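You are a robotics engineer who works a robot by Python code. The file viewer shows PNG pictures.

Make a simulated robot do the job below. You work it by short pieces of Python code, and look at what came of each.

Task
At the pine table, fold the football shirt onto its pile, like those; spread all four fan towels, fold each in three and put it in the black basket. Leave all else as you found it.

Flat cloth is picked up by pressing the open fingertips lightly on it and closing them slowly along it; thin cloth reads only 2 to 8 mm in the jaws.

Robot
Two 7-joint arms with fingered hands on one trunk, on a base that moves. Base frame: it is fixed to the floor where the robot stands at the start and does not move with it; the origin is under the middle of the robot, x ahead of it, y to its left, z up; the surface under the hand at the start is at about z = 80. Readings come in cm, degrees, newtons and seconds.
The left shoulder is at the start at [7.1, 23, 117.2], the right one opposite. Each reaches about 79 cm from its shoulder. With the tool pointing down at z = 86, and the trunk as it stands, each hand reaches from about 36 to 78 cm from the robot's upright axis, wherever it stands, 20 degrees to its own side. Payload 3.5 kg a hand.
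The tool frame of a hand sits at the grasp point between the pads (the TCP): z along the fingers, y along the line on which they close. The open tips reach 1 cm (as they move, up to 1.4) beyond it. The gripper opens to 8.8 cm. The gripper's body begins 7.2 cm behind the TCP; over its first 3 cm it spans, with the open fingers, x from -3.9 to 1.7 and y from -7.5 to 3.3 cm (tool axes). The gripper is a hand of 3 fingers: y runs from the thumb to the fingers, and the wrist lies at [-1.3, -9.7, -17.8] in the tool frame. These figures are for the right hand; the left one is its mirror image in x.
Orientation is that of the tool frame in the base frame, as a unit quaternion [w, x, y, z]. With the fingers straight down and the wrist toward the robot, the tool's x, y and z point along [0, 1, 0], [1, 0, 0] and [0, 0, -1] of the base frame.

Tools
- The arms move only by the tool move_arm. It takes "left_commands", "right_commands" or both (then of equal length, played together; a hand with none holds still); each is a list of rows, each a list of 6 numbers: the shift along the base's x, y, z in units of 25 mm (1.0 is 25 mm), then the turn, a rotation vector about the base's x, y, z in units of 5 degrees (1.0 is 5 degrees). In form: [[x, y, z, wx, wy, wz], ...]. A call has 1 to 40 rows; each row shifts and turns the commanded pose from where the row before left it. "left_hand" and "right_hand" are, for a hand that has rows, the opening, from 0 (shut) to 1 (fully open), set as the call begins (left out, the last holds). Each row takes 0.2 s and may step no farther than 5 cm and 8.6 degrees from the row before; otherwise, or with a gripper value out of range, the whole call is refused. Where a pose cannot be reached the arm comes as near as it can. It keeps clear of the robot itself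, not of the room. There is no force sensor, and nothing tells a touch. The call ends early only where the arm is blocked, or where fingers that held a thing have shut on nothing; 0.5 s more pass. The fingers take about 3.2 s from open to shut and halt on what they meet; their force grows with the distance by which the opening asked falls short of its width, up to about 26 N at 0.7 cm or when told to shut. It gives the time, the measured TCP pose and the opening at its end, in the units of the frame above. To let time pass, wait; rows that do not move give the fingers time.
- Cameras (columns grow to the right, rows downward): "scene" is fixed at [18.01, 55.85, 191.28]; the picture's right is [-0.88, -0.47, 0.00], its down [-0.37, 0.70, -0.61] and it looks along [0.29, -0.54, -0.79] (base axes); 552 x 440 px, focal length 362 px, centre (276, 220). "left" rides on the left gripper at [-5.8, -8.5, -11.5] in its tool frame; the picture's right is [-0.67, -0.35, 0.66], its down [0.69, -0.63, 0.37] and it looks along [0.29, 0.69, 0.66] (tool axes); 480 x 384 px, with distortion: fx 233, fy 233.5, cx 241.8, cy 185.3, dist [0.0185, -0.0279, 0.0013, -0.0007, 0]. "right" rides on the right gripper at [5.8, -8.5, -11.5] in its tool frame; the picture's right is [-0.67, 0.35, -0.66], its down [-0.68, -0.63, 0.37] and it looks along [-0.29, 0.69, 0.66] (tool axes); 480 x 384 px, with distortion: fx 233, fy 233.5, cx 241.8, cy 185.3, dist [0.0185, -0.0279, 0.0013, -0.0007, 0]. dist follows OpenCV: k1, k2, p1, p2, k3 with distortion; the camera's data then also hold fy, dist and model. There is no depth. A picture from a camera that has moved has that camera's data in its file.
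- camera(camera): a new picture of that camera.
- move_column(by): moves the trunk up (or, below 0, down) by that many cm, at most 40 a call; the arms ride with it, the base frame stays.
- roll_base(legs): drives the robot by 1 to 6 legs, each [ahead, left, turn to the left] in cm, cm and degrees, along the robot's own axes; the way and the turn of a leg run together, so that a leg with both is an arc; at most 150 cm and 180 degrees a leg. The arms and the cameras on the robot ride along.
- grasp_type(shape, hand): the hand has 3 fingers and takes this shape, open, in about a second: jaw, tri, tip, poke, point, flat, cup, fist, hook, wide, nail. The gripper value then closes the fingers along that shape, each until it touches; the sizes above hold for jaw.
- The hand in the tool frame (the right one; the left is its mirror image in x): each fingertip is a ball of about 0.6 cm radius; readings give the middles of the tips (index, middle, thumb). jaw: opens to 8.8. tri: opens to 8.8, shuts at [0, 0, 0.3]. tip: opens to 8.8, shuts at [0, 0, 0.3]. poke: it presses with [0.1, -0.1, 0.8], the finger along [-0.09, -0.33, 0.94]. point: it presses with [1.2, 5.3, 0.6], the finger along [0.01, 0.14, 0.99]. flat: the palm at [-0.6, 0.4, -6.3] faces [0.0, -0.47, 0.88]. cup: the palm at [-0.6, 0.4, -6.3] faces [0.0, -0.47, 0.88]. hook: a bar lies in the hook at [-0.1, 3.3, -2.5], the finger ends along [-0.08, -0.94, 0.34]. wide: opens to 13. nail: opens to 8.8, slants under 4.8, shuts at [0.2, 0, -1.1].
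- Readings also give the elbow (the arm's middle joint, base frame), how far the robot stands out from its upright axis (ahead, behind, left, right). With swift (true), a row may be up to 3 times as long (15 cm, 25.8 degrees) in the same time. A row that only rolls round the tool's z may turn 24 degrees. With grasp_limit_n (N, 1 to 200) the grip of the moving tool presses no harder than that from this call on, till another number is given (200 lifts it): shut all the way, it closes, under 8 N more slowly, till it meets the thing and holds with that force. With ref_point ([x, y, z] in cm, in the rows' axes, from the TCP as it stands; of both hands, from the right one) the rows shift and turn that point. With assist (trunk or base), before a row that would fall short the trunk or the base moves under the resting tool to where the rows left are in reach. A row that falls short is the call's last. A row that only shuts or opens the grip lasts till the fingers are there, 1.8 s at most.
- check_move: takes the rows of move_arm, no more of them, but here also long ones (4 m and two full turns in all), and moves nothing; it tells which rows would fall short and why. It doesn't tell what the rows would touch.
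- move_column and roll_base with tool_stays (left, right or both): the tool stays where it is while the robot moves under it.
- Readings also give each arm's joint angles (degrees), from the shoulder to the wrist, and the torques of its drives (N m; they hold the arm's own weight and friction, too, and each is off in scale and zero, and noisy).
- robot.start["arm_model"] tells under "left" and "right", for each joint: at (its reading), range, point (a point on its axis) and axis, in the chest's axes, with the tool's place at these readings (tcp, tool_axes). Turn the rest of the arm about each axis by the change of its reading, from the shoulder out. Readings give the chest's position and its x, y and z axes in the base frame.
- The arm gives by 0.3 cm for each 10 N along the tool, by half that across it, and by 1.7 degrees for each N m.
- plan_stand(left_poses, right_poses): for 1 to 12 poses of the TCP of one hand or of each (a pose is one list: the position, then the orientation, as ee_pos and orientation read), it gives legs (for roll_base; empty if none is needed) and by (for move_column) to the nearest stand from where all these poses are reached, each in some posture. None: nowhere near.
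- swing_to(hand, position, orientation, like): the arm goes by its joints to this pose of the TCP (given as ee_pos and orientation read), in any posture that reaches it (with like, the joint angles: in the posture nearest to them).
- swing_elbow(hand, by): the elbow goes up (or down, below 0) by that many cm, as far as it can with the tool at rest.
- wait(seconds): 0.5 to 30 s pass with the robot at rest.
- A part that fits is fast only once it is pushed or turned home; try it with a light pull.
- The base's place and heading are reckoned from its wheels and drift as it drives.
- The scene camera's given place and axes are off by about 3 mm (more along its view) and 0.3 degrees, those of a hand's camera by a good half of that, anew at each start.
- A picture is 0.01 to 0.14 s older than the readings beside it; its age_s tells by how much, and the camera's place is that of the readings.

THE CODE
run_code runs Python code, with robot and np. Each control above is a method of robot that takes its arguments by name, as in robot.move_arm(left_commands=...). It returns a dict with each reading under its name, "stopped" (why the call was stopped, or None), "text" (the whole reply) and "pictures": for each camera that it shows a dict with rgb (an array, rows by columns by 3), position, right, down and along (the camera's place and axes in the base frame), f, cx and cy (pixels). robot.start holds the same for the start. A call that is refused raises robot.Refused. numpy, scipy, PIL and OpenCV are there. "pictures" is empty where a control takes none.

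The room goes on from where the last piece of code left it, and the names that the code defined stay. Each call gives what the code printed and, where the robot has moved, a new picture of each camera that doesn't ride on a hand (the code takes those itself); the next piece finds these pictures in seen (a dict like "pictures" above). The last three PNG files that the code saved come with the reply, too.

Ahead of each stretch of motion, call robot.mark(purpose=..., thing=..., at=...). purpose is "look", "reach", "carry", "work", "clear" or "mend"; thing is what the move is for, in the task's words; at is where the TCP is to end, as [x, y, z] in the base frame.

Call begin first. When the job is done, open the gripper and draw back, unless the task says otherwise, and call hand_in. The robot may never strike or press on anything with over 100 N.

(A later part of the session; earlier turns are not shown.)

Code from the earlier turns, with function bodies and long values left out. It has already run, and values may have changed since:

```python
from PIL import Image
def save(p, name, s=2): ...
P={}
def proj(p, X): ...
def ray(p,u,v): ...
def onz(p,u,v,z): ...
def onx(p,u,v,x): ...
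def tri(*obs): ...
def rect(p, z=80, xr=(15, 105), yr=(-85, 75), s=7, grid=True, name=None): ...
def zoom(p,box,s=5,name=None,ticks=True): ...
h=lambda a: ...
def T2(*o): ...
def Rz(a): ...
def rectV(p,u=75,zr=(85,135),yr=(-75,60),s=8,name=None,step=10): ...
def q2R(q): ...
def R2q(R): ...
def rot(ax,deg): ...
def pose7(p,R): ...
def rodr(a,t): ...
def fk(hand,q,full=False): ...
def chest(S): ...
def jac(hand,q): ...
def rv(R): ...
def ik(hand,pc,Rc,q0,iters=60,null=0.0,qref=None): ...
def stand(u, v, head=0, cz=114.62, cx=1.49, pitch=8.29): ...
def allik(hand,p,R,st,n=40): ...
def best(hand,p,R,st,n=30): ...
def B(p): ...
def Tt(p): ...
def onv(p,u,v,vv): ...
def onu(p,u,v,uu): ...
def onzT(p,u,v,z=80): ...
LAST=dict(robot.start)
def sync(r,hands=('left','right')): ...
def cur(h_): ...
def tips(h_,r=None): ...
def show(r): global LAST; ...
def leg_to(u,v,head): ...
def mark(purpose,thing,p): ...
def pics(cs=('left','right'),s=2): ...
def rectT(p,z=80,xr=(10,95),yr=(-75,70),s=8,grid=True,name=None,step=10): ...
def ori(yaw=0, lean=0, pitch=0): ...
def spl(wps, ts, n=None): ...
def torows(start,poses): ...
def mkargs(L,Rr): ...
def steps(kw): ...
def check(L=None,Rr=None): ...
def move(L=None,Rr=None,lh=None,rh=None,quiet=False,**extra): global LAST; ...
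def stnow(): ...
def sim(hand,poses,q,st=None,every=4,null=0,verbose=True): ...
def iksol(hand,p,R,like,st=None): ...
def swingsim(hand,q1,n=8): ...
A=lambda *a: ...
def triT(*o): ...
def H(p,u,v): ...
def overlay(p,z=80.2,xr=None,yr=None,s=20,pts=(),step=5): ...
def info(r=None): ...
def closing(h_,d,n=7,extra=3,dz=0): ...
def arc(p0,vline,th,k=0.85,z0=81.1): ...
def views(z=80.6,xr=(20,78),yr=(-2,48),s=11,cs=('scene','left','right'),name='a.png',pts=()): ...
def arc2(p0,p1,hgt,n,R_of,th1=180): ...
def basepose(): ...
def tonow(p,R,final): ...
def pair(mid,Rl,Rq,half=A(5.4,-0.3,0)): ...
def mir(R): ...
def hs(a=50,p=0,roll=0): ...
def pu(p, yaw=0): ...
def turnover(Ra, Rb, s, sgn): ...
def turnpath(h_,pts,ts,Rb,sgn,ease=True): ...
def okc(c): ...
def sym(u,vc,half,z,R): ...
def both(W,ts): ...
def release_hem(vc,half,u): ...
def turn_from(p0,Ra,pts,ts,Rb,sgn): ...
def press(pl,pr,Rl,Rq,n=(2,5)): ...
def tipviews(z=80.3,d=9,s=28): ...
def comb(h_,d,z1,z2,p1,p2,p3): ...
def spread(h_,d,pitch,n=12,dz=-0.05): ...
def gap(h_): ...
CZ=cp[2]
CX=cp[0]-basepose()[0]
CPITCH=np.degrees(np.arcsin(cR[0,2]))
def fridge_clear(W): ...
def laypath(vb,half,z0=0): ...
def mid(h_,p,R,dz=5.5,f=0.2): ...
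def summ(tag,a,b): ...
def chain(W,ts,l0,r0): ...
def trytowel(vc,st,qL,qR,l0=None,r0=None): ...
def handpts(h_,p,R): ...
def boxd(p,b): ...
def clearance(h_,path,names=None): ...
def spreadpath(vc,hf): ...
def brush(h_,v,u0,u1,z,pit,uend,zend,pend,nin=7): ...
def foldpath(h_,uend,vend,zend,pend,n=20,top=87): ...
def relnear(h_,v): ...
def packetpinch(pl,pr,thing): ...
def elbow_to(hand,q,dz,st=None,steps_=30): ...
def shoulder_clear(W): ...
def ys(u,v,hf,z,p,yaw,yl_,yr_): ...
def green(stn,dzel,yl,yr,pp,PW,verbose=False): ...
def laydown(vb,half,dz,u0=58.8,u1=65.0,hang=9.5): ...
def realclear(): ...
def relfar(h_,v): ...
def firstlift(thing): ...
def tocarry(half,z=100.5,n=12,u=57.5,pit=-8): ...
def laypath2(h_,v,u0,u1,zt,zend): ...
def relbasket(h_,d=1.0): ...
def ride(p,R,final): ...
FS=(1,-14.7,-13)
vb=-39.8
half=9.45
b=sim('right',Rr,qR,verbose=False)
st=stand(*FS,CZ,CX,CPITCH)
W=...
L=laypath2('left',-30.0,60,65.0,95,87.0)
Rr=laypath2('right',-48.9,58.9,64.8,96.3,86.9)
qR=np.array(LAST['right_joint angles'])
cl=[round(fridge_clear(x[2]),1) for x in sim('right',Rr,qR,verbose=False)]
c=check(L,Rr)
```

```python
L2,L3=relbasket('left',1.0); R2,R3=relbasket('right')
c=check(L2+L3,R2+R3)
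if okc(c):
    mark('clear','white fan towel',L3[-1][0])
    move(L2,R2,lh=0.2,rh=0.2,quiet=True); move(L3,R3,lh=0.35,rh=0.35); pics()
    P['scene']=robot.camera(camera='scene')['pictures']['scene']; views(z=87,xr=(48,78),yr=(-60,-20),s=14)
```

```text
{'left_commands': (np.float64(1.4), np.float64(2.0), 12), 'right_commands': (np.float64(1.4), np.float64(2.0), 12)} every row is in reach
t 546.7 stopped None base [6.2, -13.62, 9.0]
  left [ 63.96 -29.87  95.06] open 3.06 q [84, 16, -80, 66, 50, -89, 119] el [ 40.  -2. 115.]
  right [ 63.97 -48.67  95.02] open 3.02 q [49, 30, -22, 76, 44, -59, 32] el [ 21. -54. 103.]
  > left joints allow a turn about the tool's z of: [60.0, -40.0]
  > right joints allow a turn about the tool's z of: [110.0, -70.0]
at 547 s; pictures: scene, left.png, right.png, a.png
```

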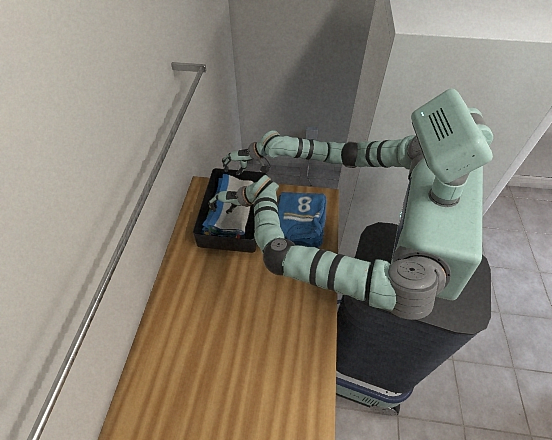

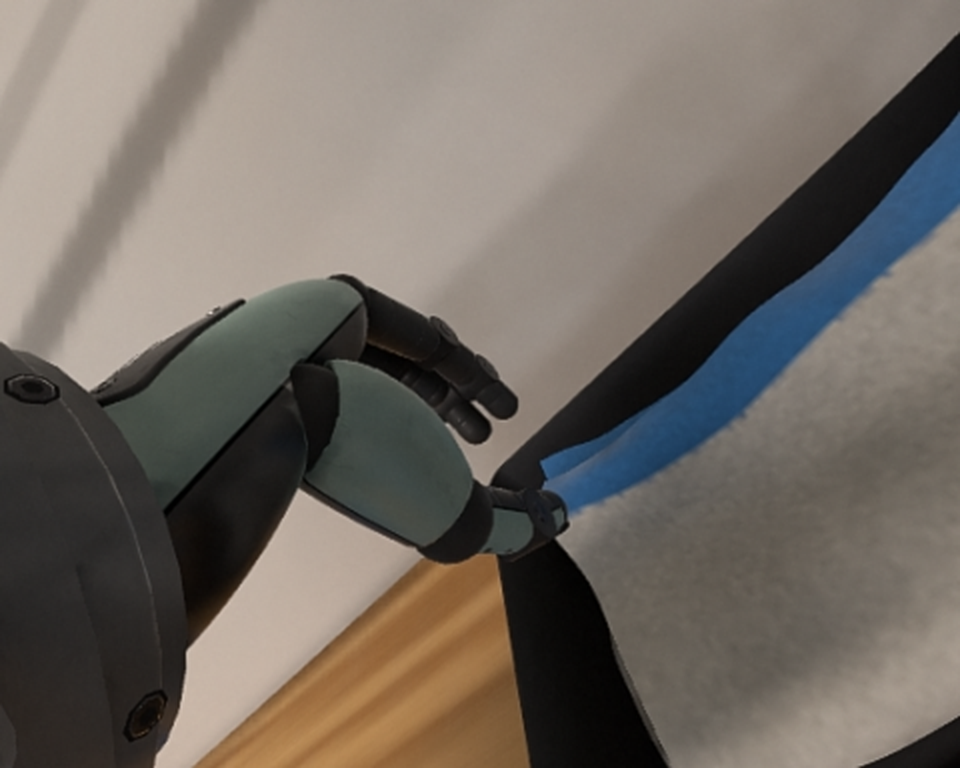

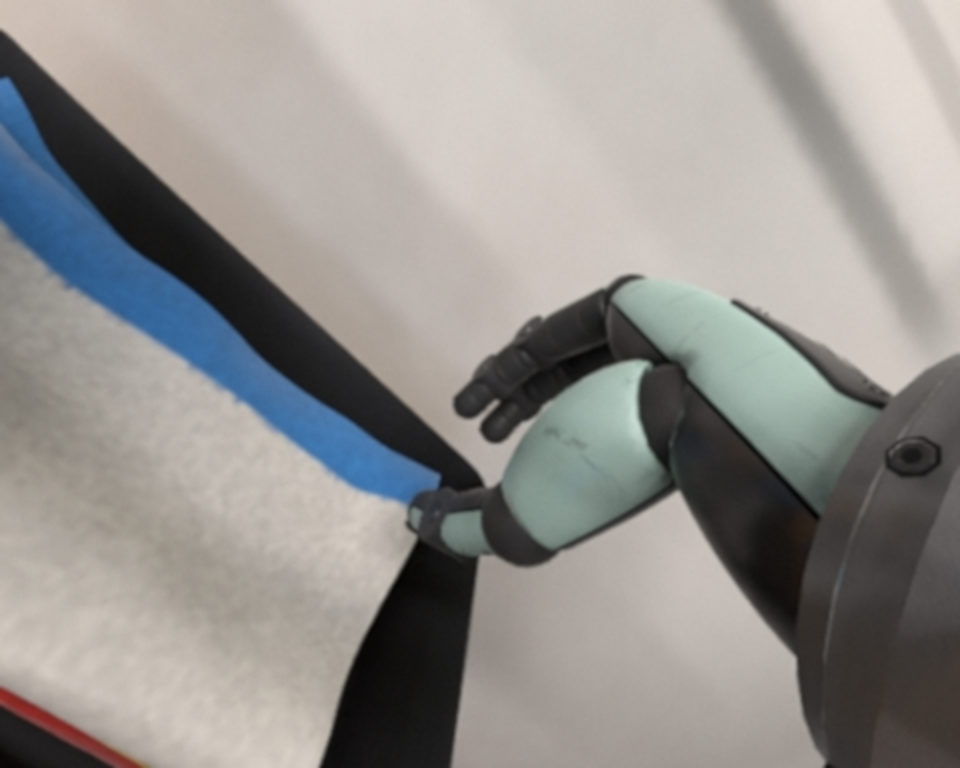

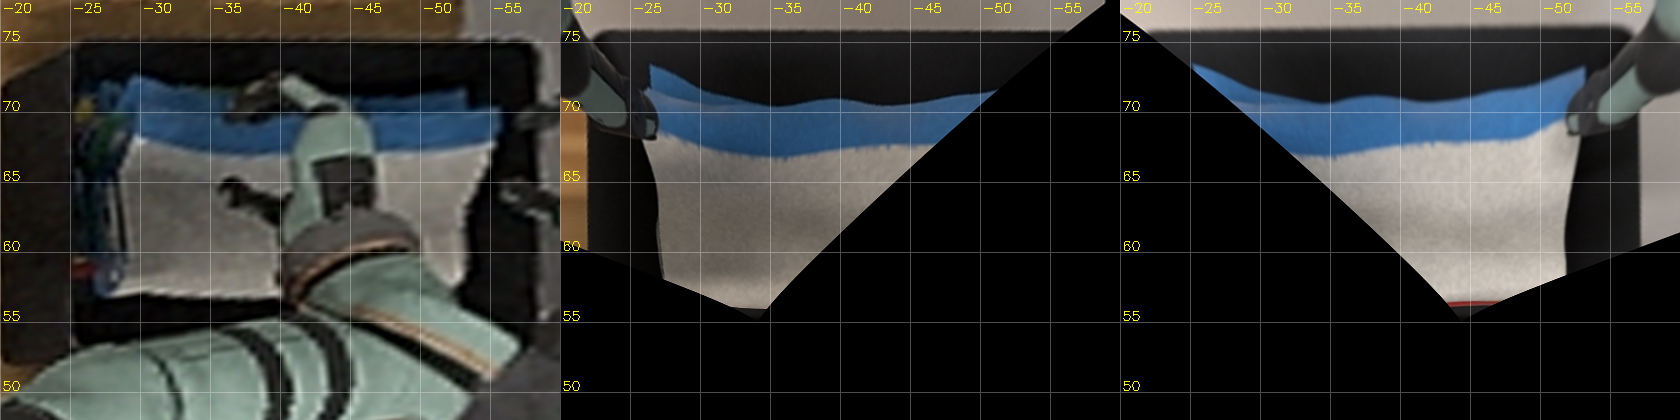

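```python
L,Rr=both([sym(64,-39.4,9.6,102,ori(0,0,-12))],[5])
qR=np.array(LAST['right_joint angles']); b=sim('right',Rr,qR,verbose=False); print([round(fridge_clear(x[2]),1) for x in b])
u,v,hd=basepose(); END=(-12,8,0); lg=leg_to(*END); print(lg)
Wb=b[-1][2]; cl=[]
for s in np.linspace(0,1,11):
    th=np.radians(lg[2])*s
    V=np.array([[np.sin(th),-(1-np.cos(th))],[1-np.cos(th),np.sin(th)]])/np.radians(lg[2]); dd=rot('z',hd)[:2,:2]@(V@np.array(lg[:2]))
    W2=(Wb-A(u,v,0))@rot('z',np.degrees(th)).T+A(u+dd[0],v+dd[1],0); cl.append(round(fridge_clear(W2),1))
print(cl)
c=check(L,Rr)
if okc(c) and min(cl)>7:
    mark('clear','white fan towel',A(52,16,102))
    move(L,Rr,lh=1,rh=1)
    r=robot.roll_base(legs=[lg]); show(r); sync(r); print(basepose()); pics()
    P['scene']=robot.camera(camera='scene')['pictures']['scene']; zoom(P['scene'],(185,160,335,260),8,'a.png')
```

```text
[np.float64(9.4), np.float64(9.8), np.float64(10.1), np.float64(10.4), np.float64(10.8)]
[-15.232300766395504, 21.463983392951274, 12.45]
[np.float64(10.8), np.float64(13.2), np.float64(15.4), np.float64(17.9), np.float64(20.4), np.float64(23.0), np.float64(25.6), np.float64(28.3), np.float64(31.0), np.float64(33.7), np.float64(36.4)]
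{'left_commands': (np.float64(1.4), np.float64(1.6), 5), 'right_commands': (np.float64(1.4), np.float64(1.6), 5)} every row is in reach
t 548.1 stopped None base [6.2, -13.62, 9.0]
  left [ 64.05 -29.7  101.99] open 8.21 q [90, 20, -72, 66, 65, -94, 110] el [ 41.  -1. 119.]
  right [ 64.12 -48.8  102.06] open 8.1 q [59, 32, -21, 74, 58, -79, 37] el [ 24. -55. 108.]
  > left joints allow a turn about the tool's z of: [100.0, -40.0]
  > right joints allow a turn about the tool's z of: [90.0, -60.0]
t 551.0 stopped None base [-14.03, 3.24, 21.0]
  left [ 52.98   7.17 101.99] open 8.21 q [90, 20, -73, 66, 65, -94, 110] el [ 24.  30. 119.]
  right [ 57.05 -11.5  102.05] open 8.1 q [59, 32, -21, 74, 58, -79, 37] el [ 19. -26. 108.]
(np.float64(-11.873407930807556), np.float64(8.14620673127292), np.float64(-0.4499999999999993))
at 554 s; pictures: scene, left.png, right.png, a.png
```

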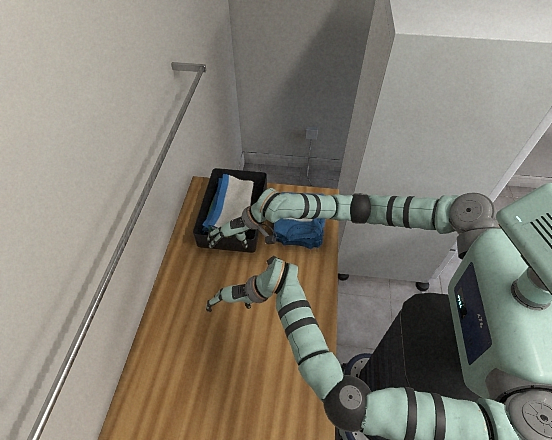

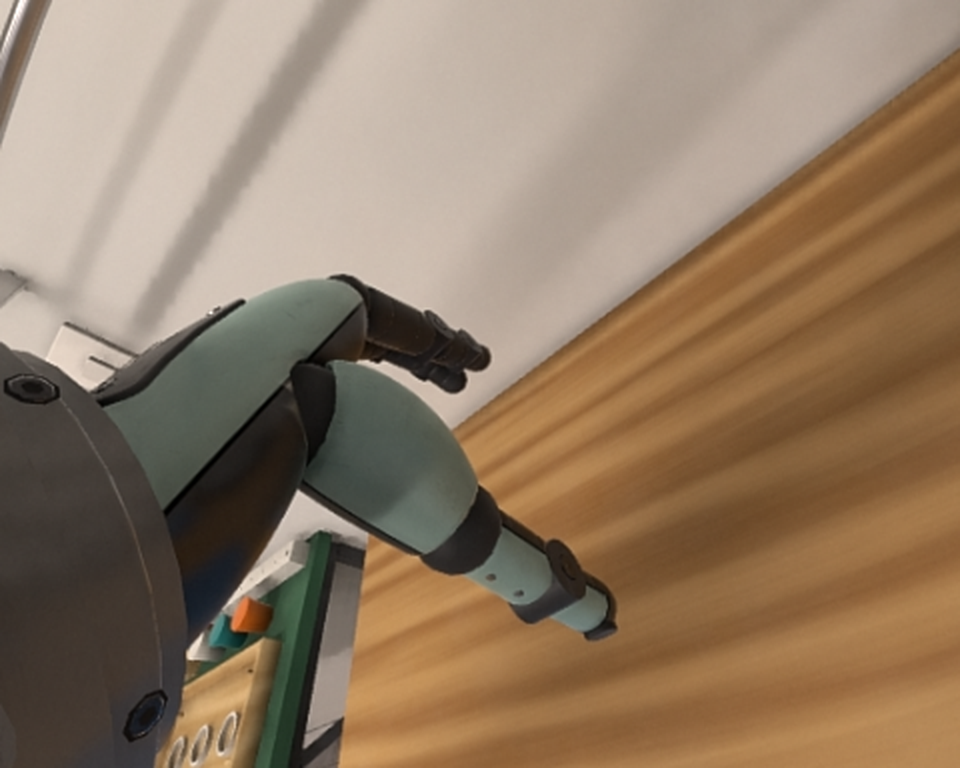

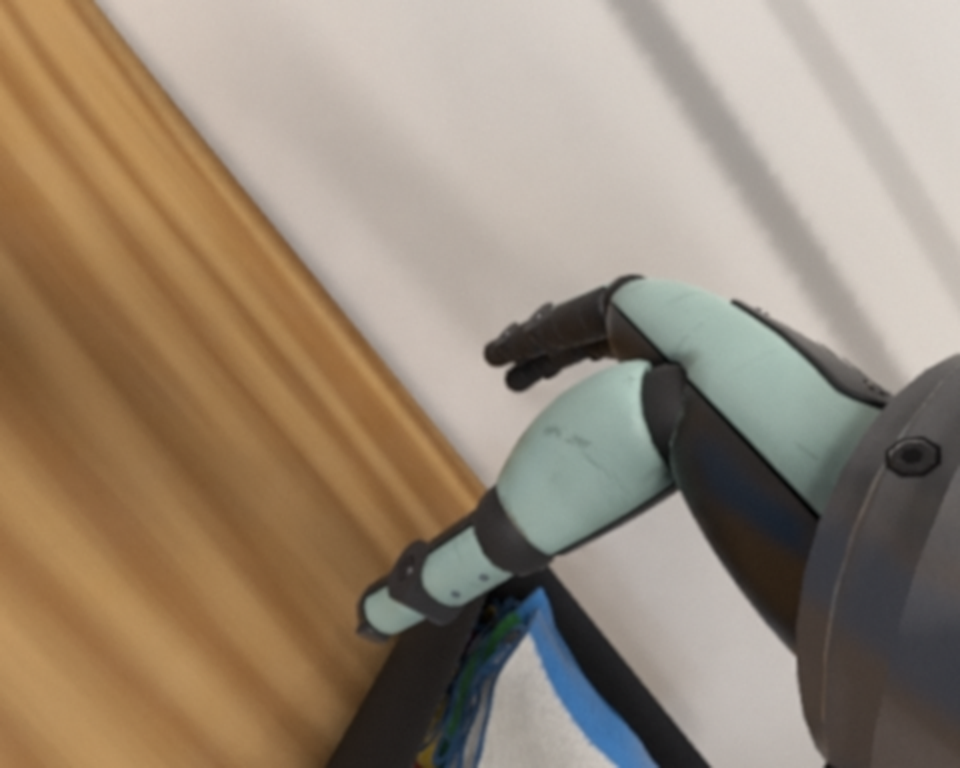

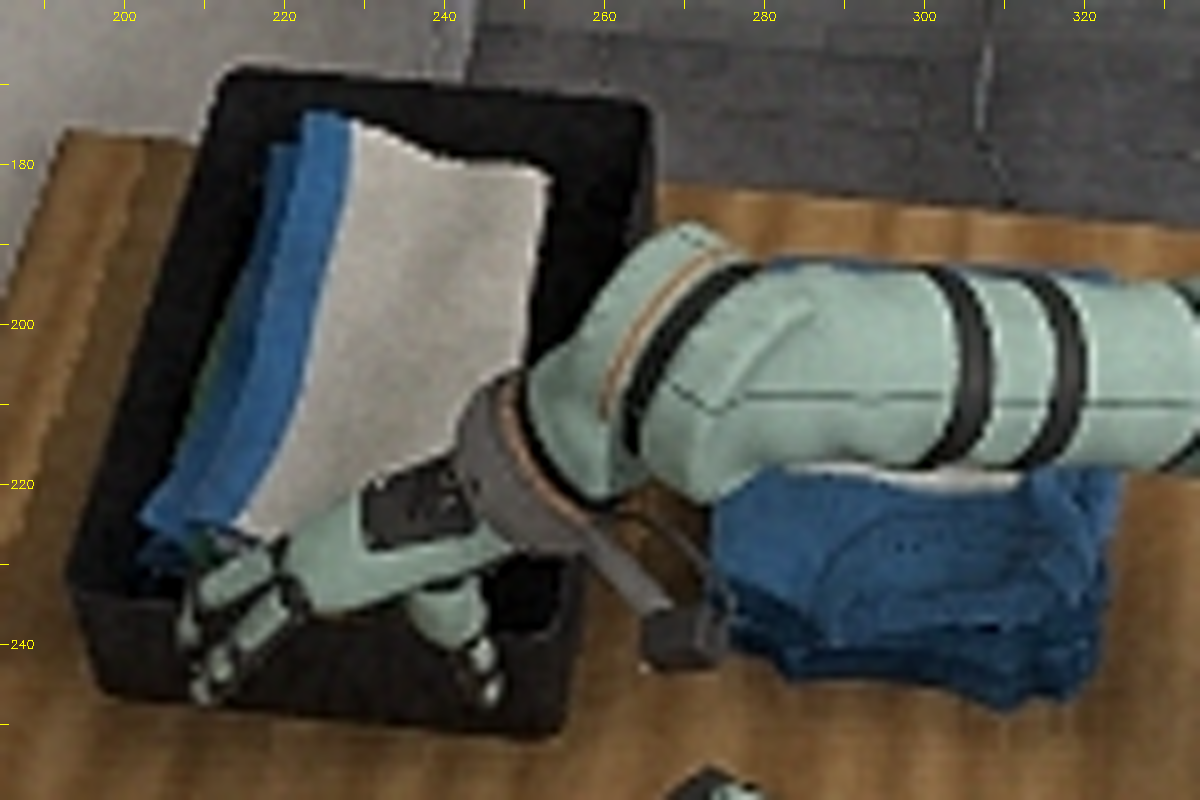

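```python
s0=robot.start['pictures']['scene']
Image.fromarray(np.hstack([zoom(s0,(160,40,440,300),3),zoom(P['scene'],(160,40,440,300),3)])).save('a.png')
```

```text
at 554 s; pictures: a.png
```

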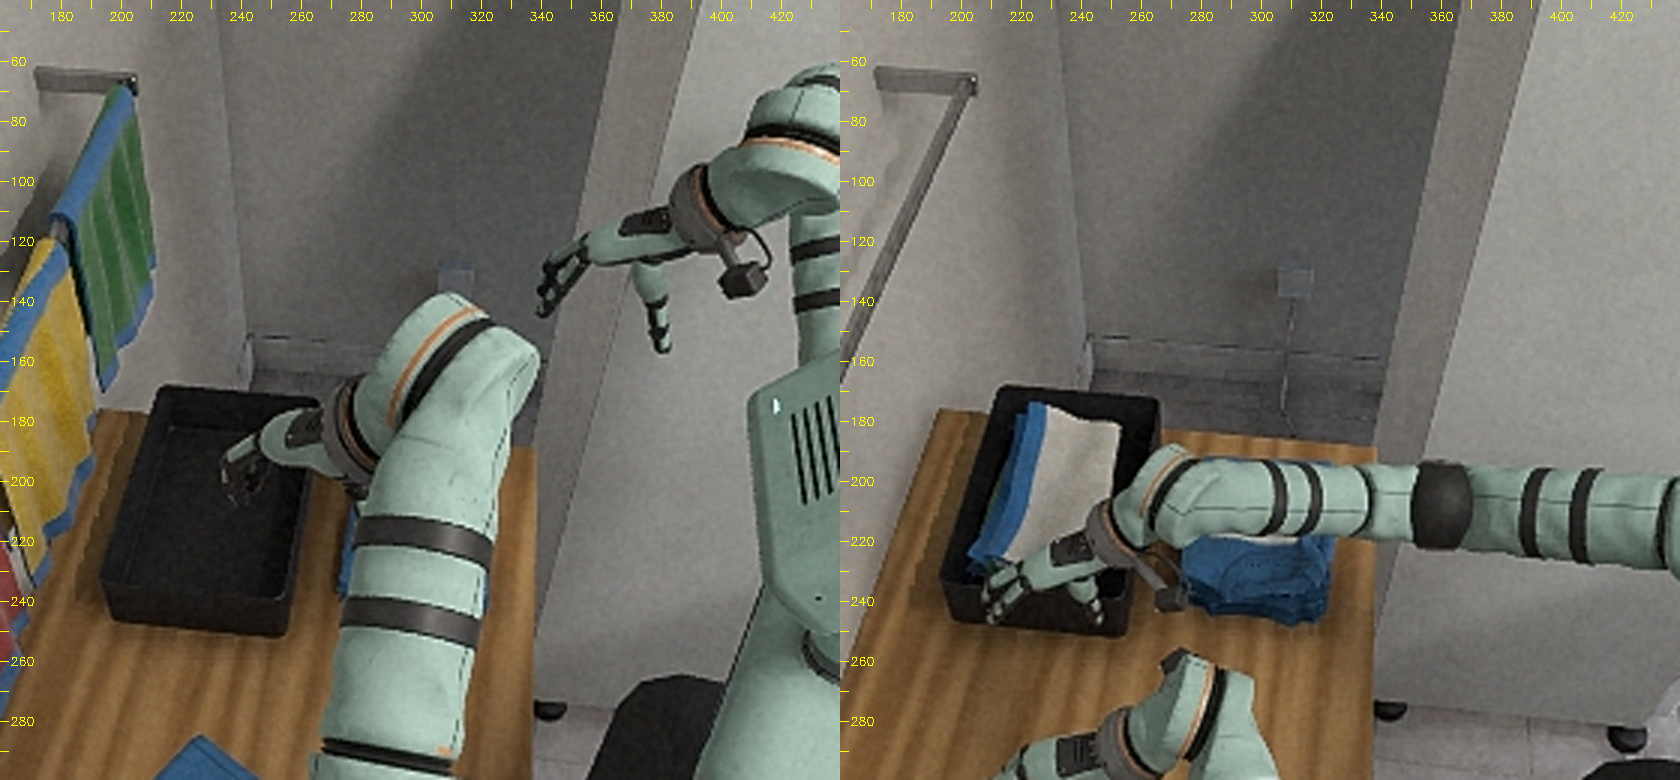

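Request:
hand_in()

```text
Handed in.
```

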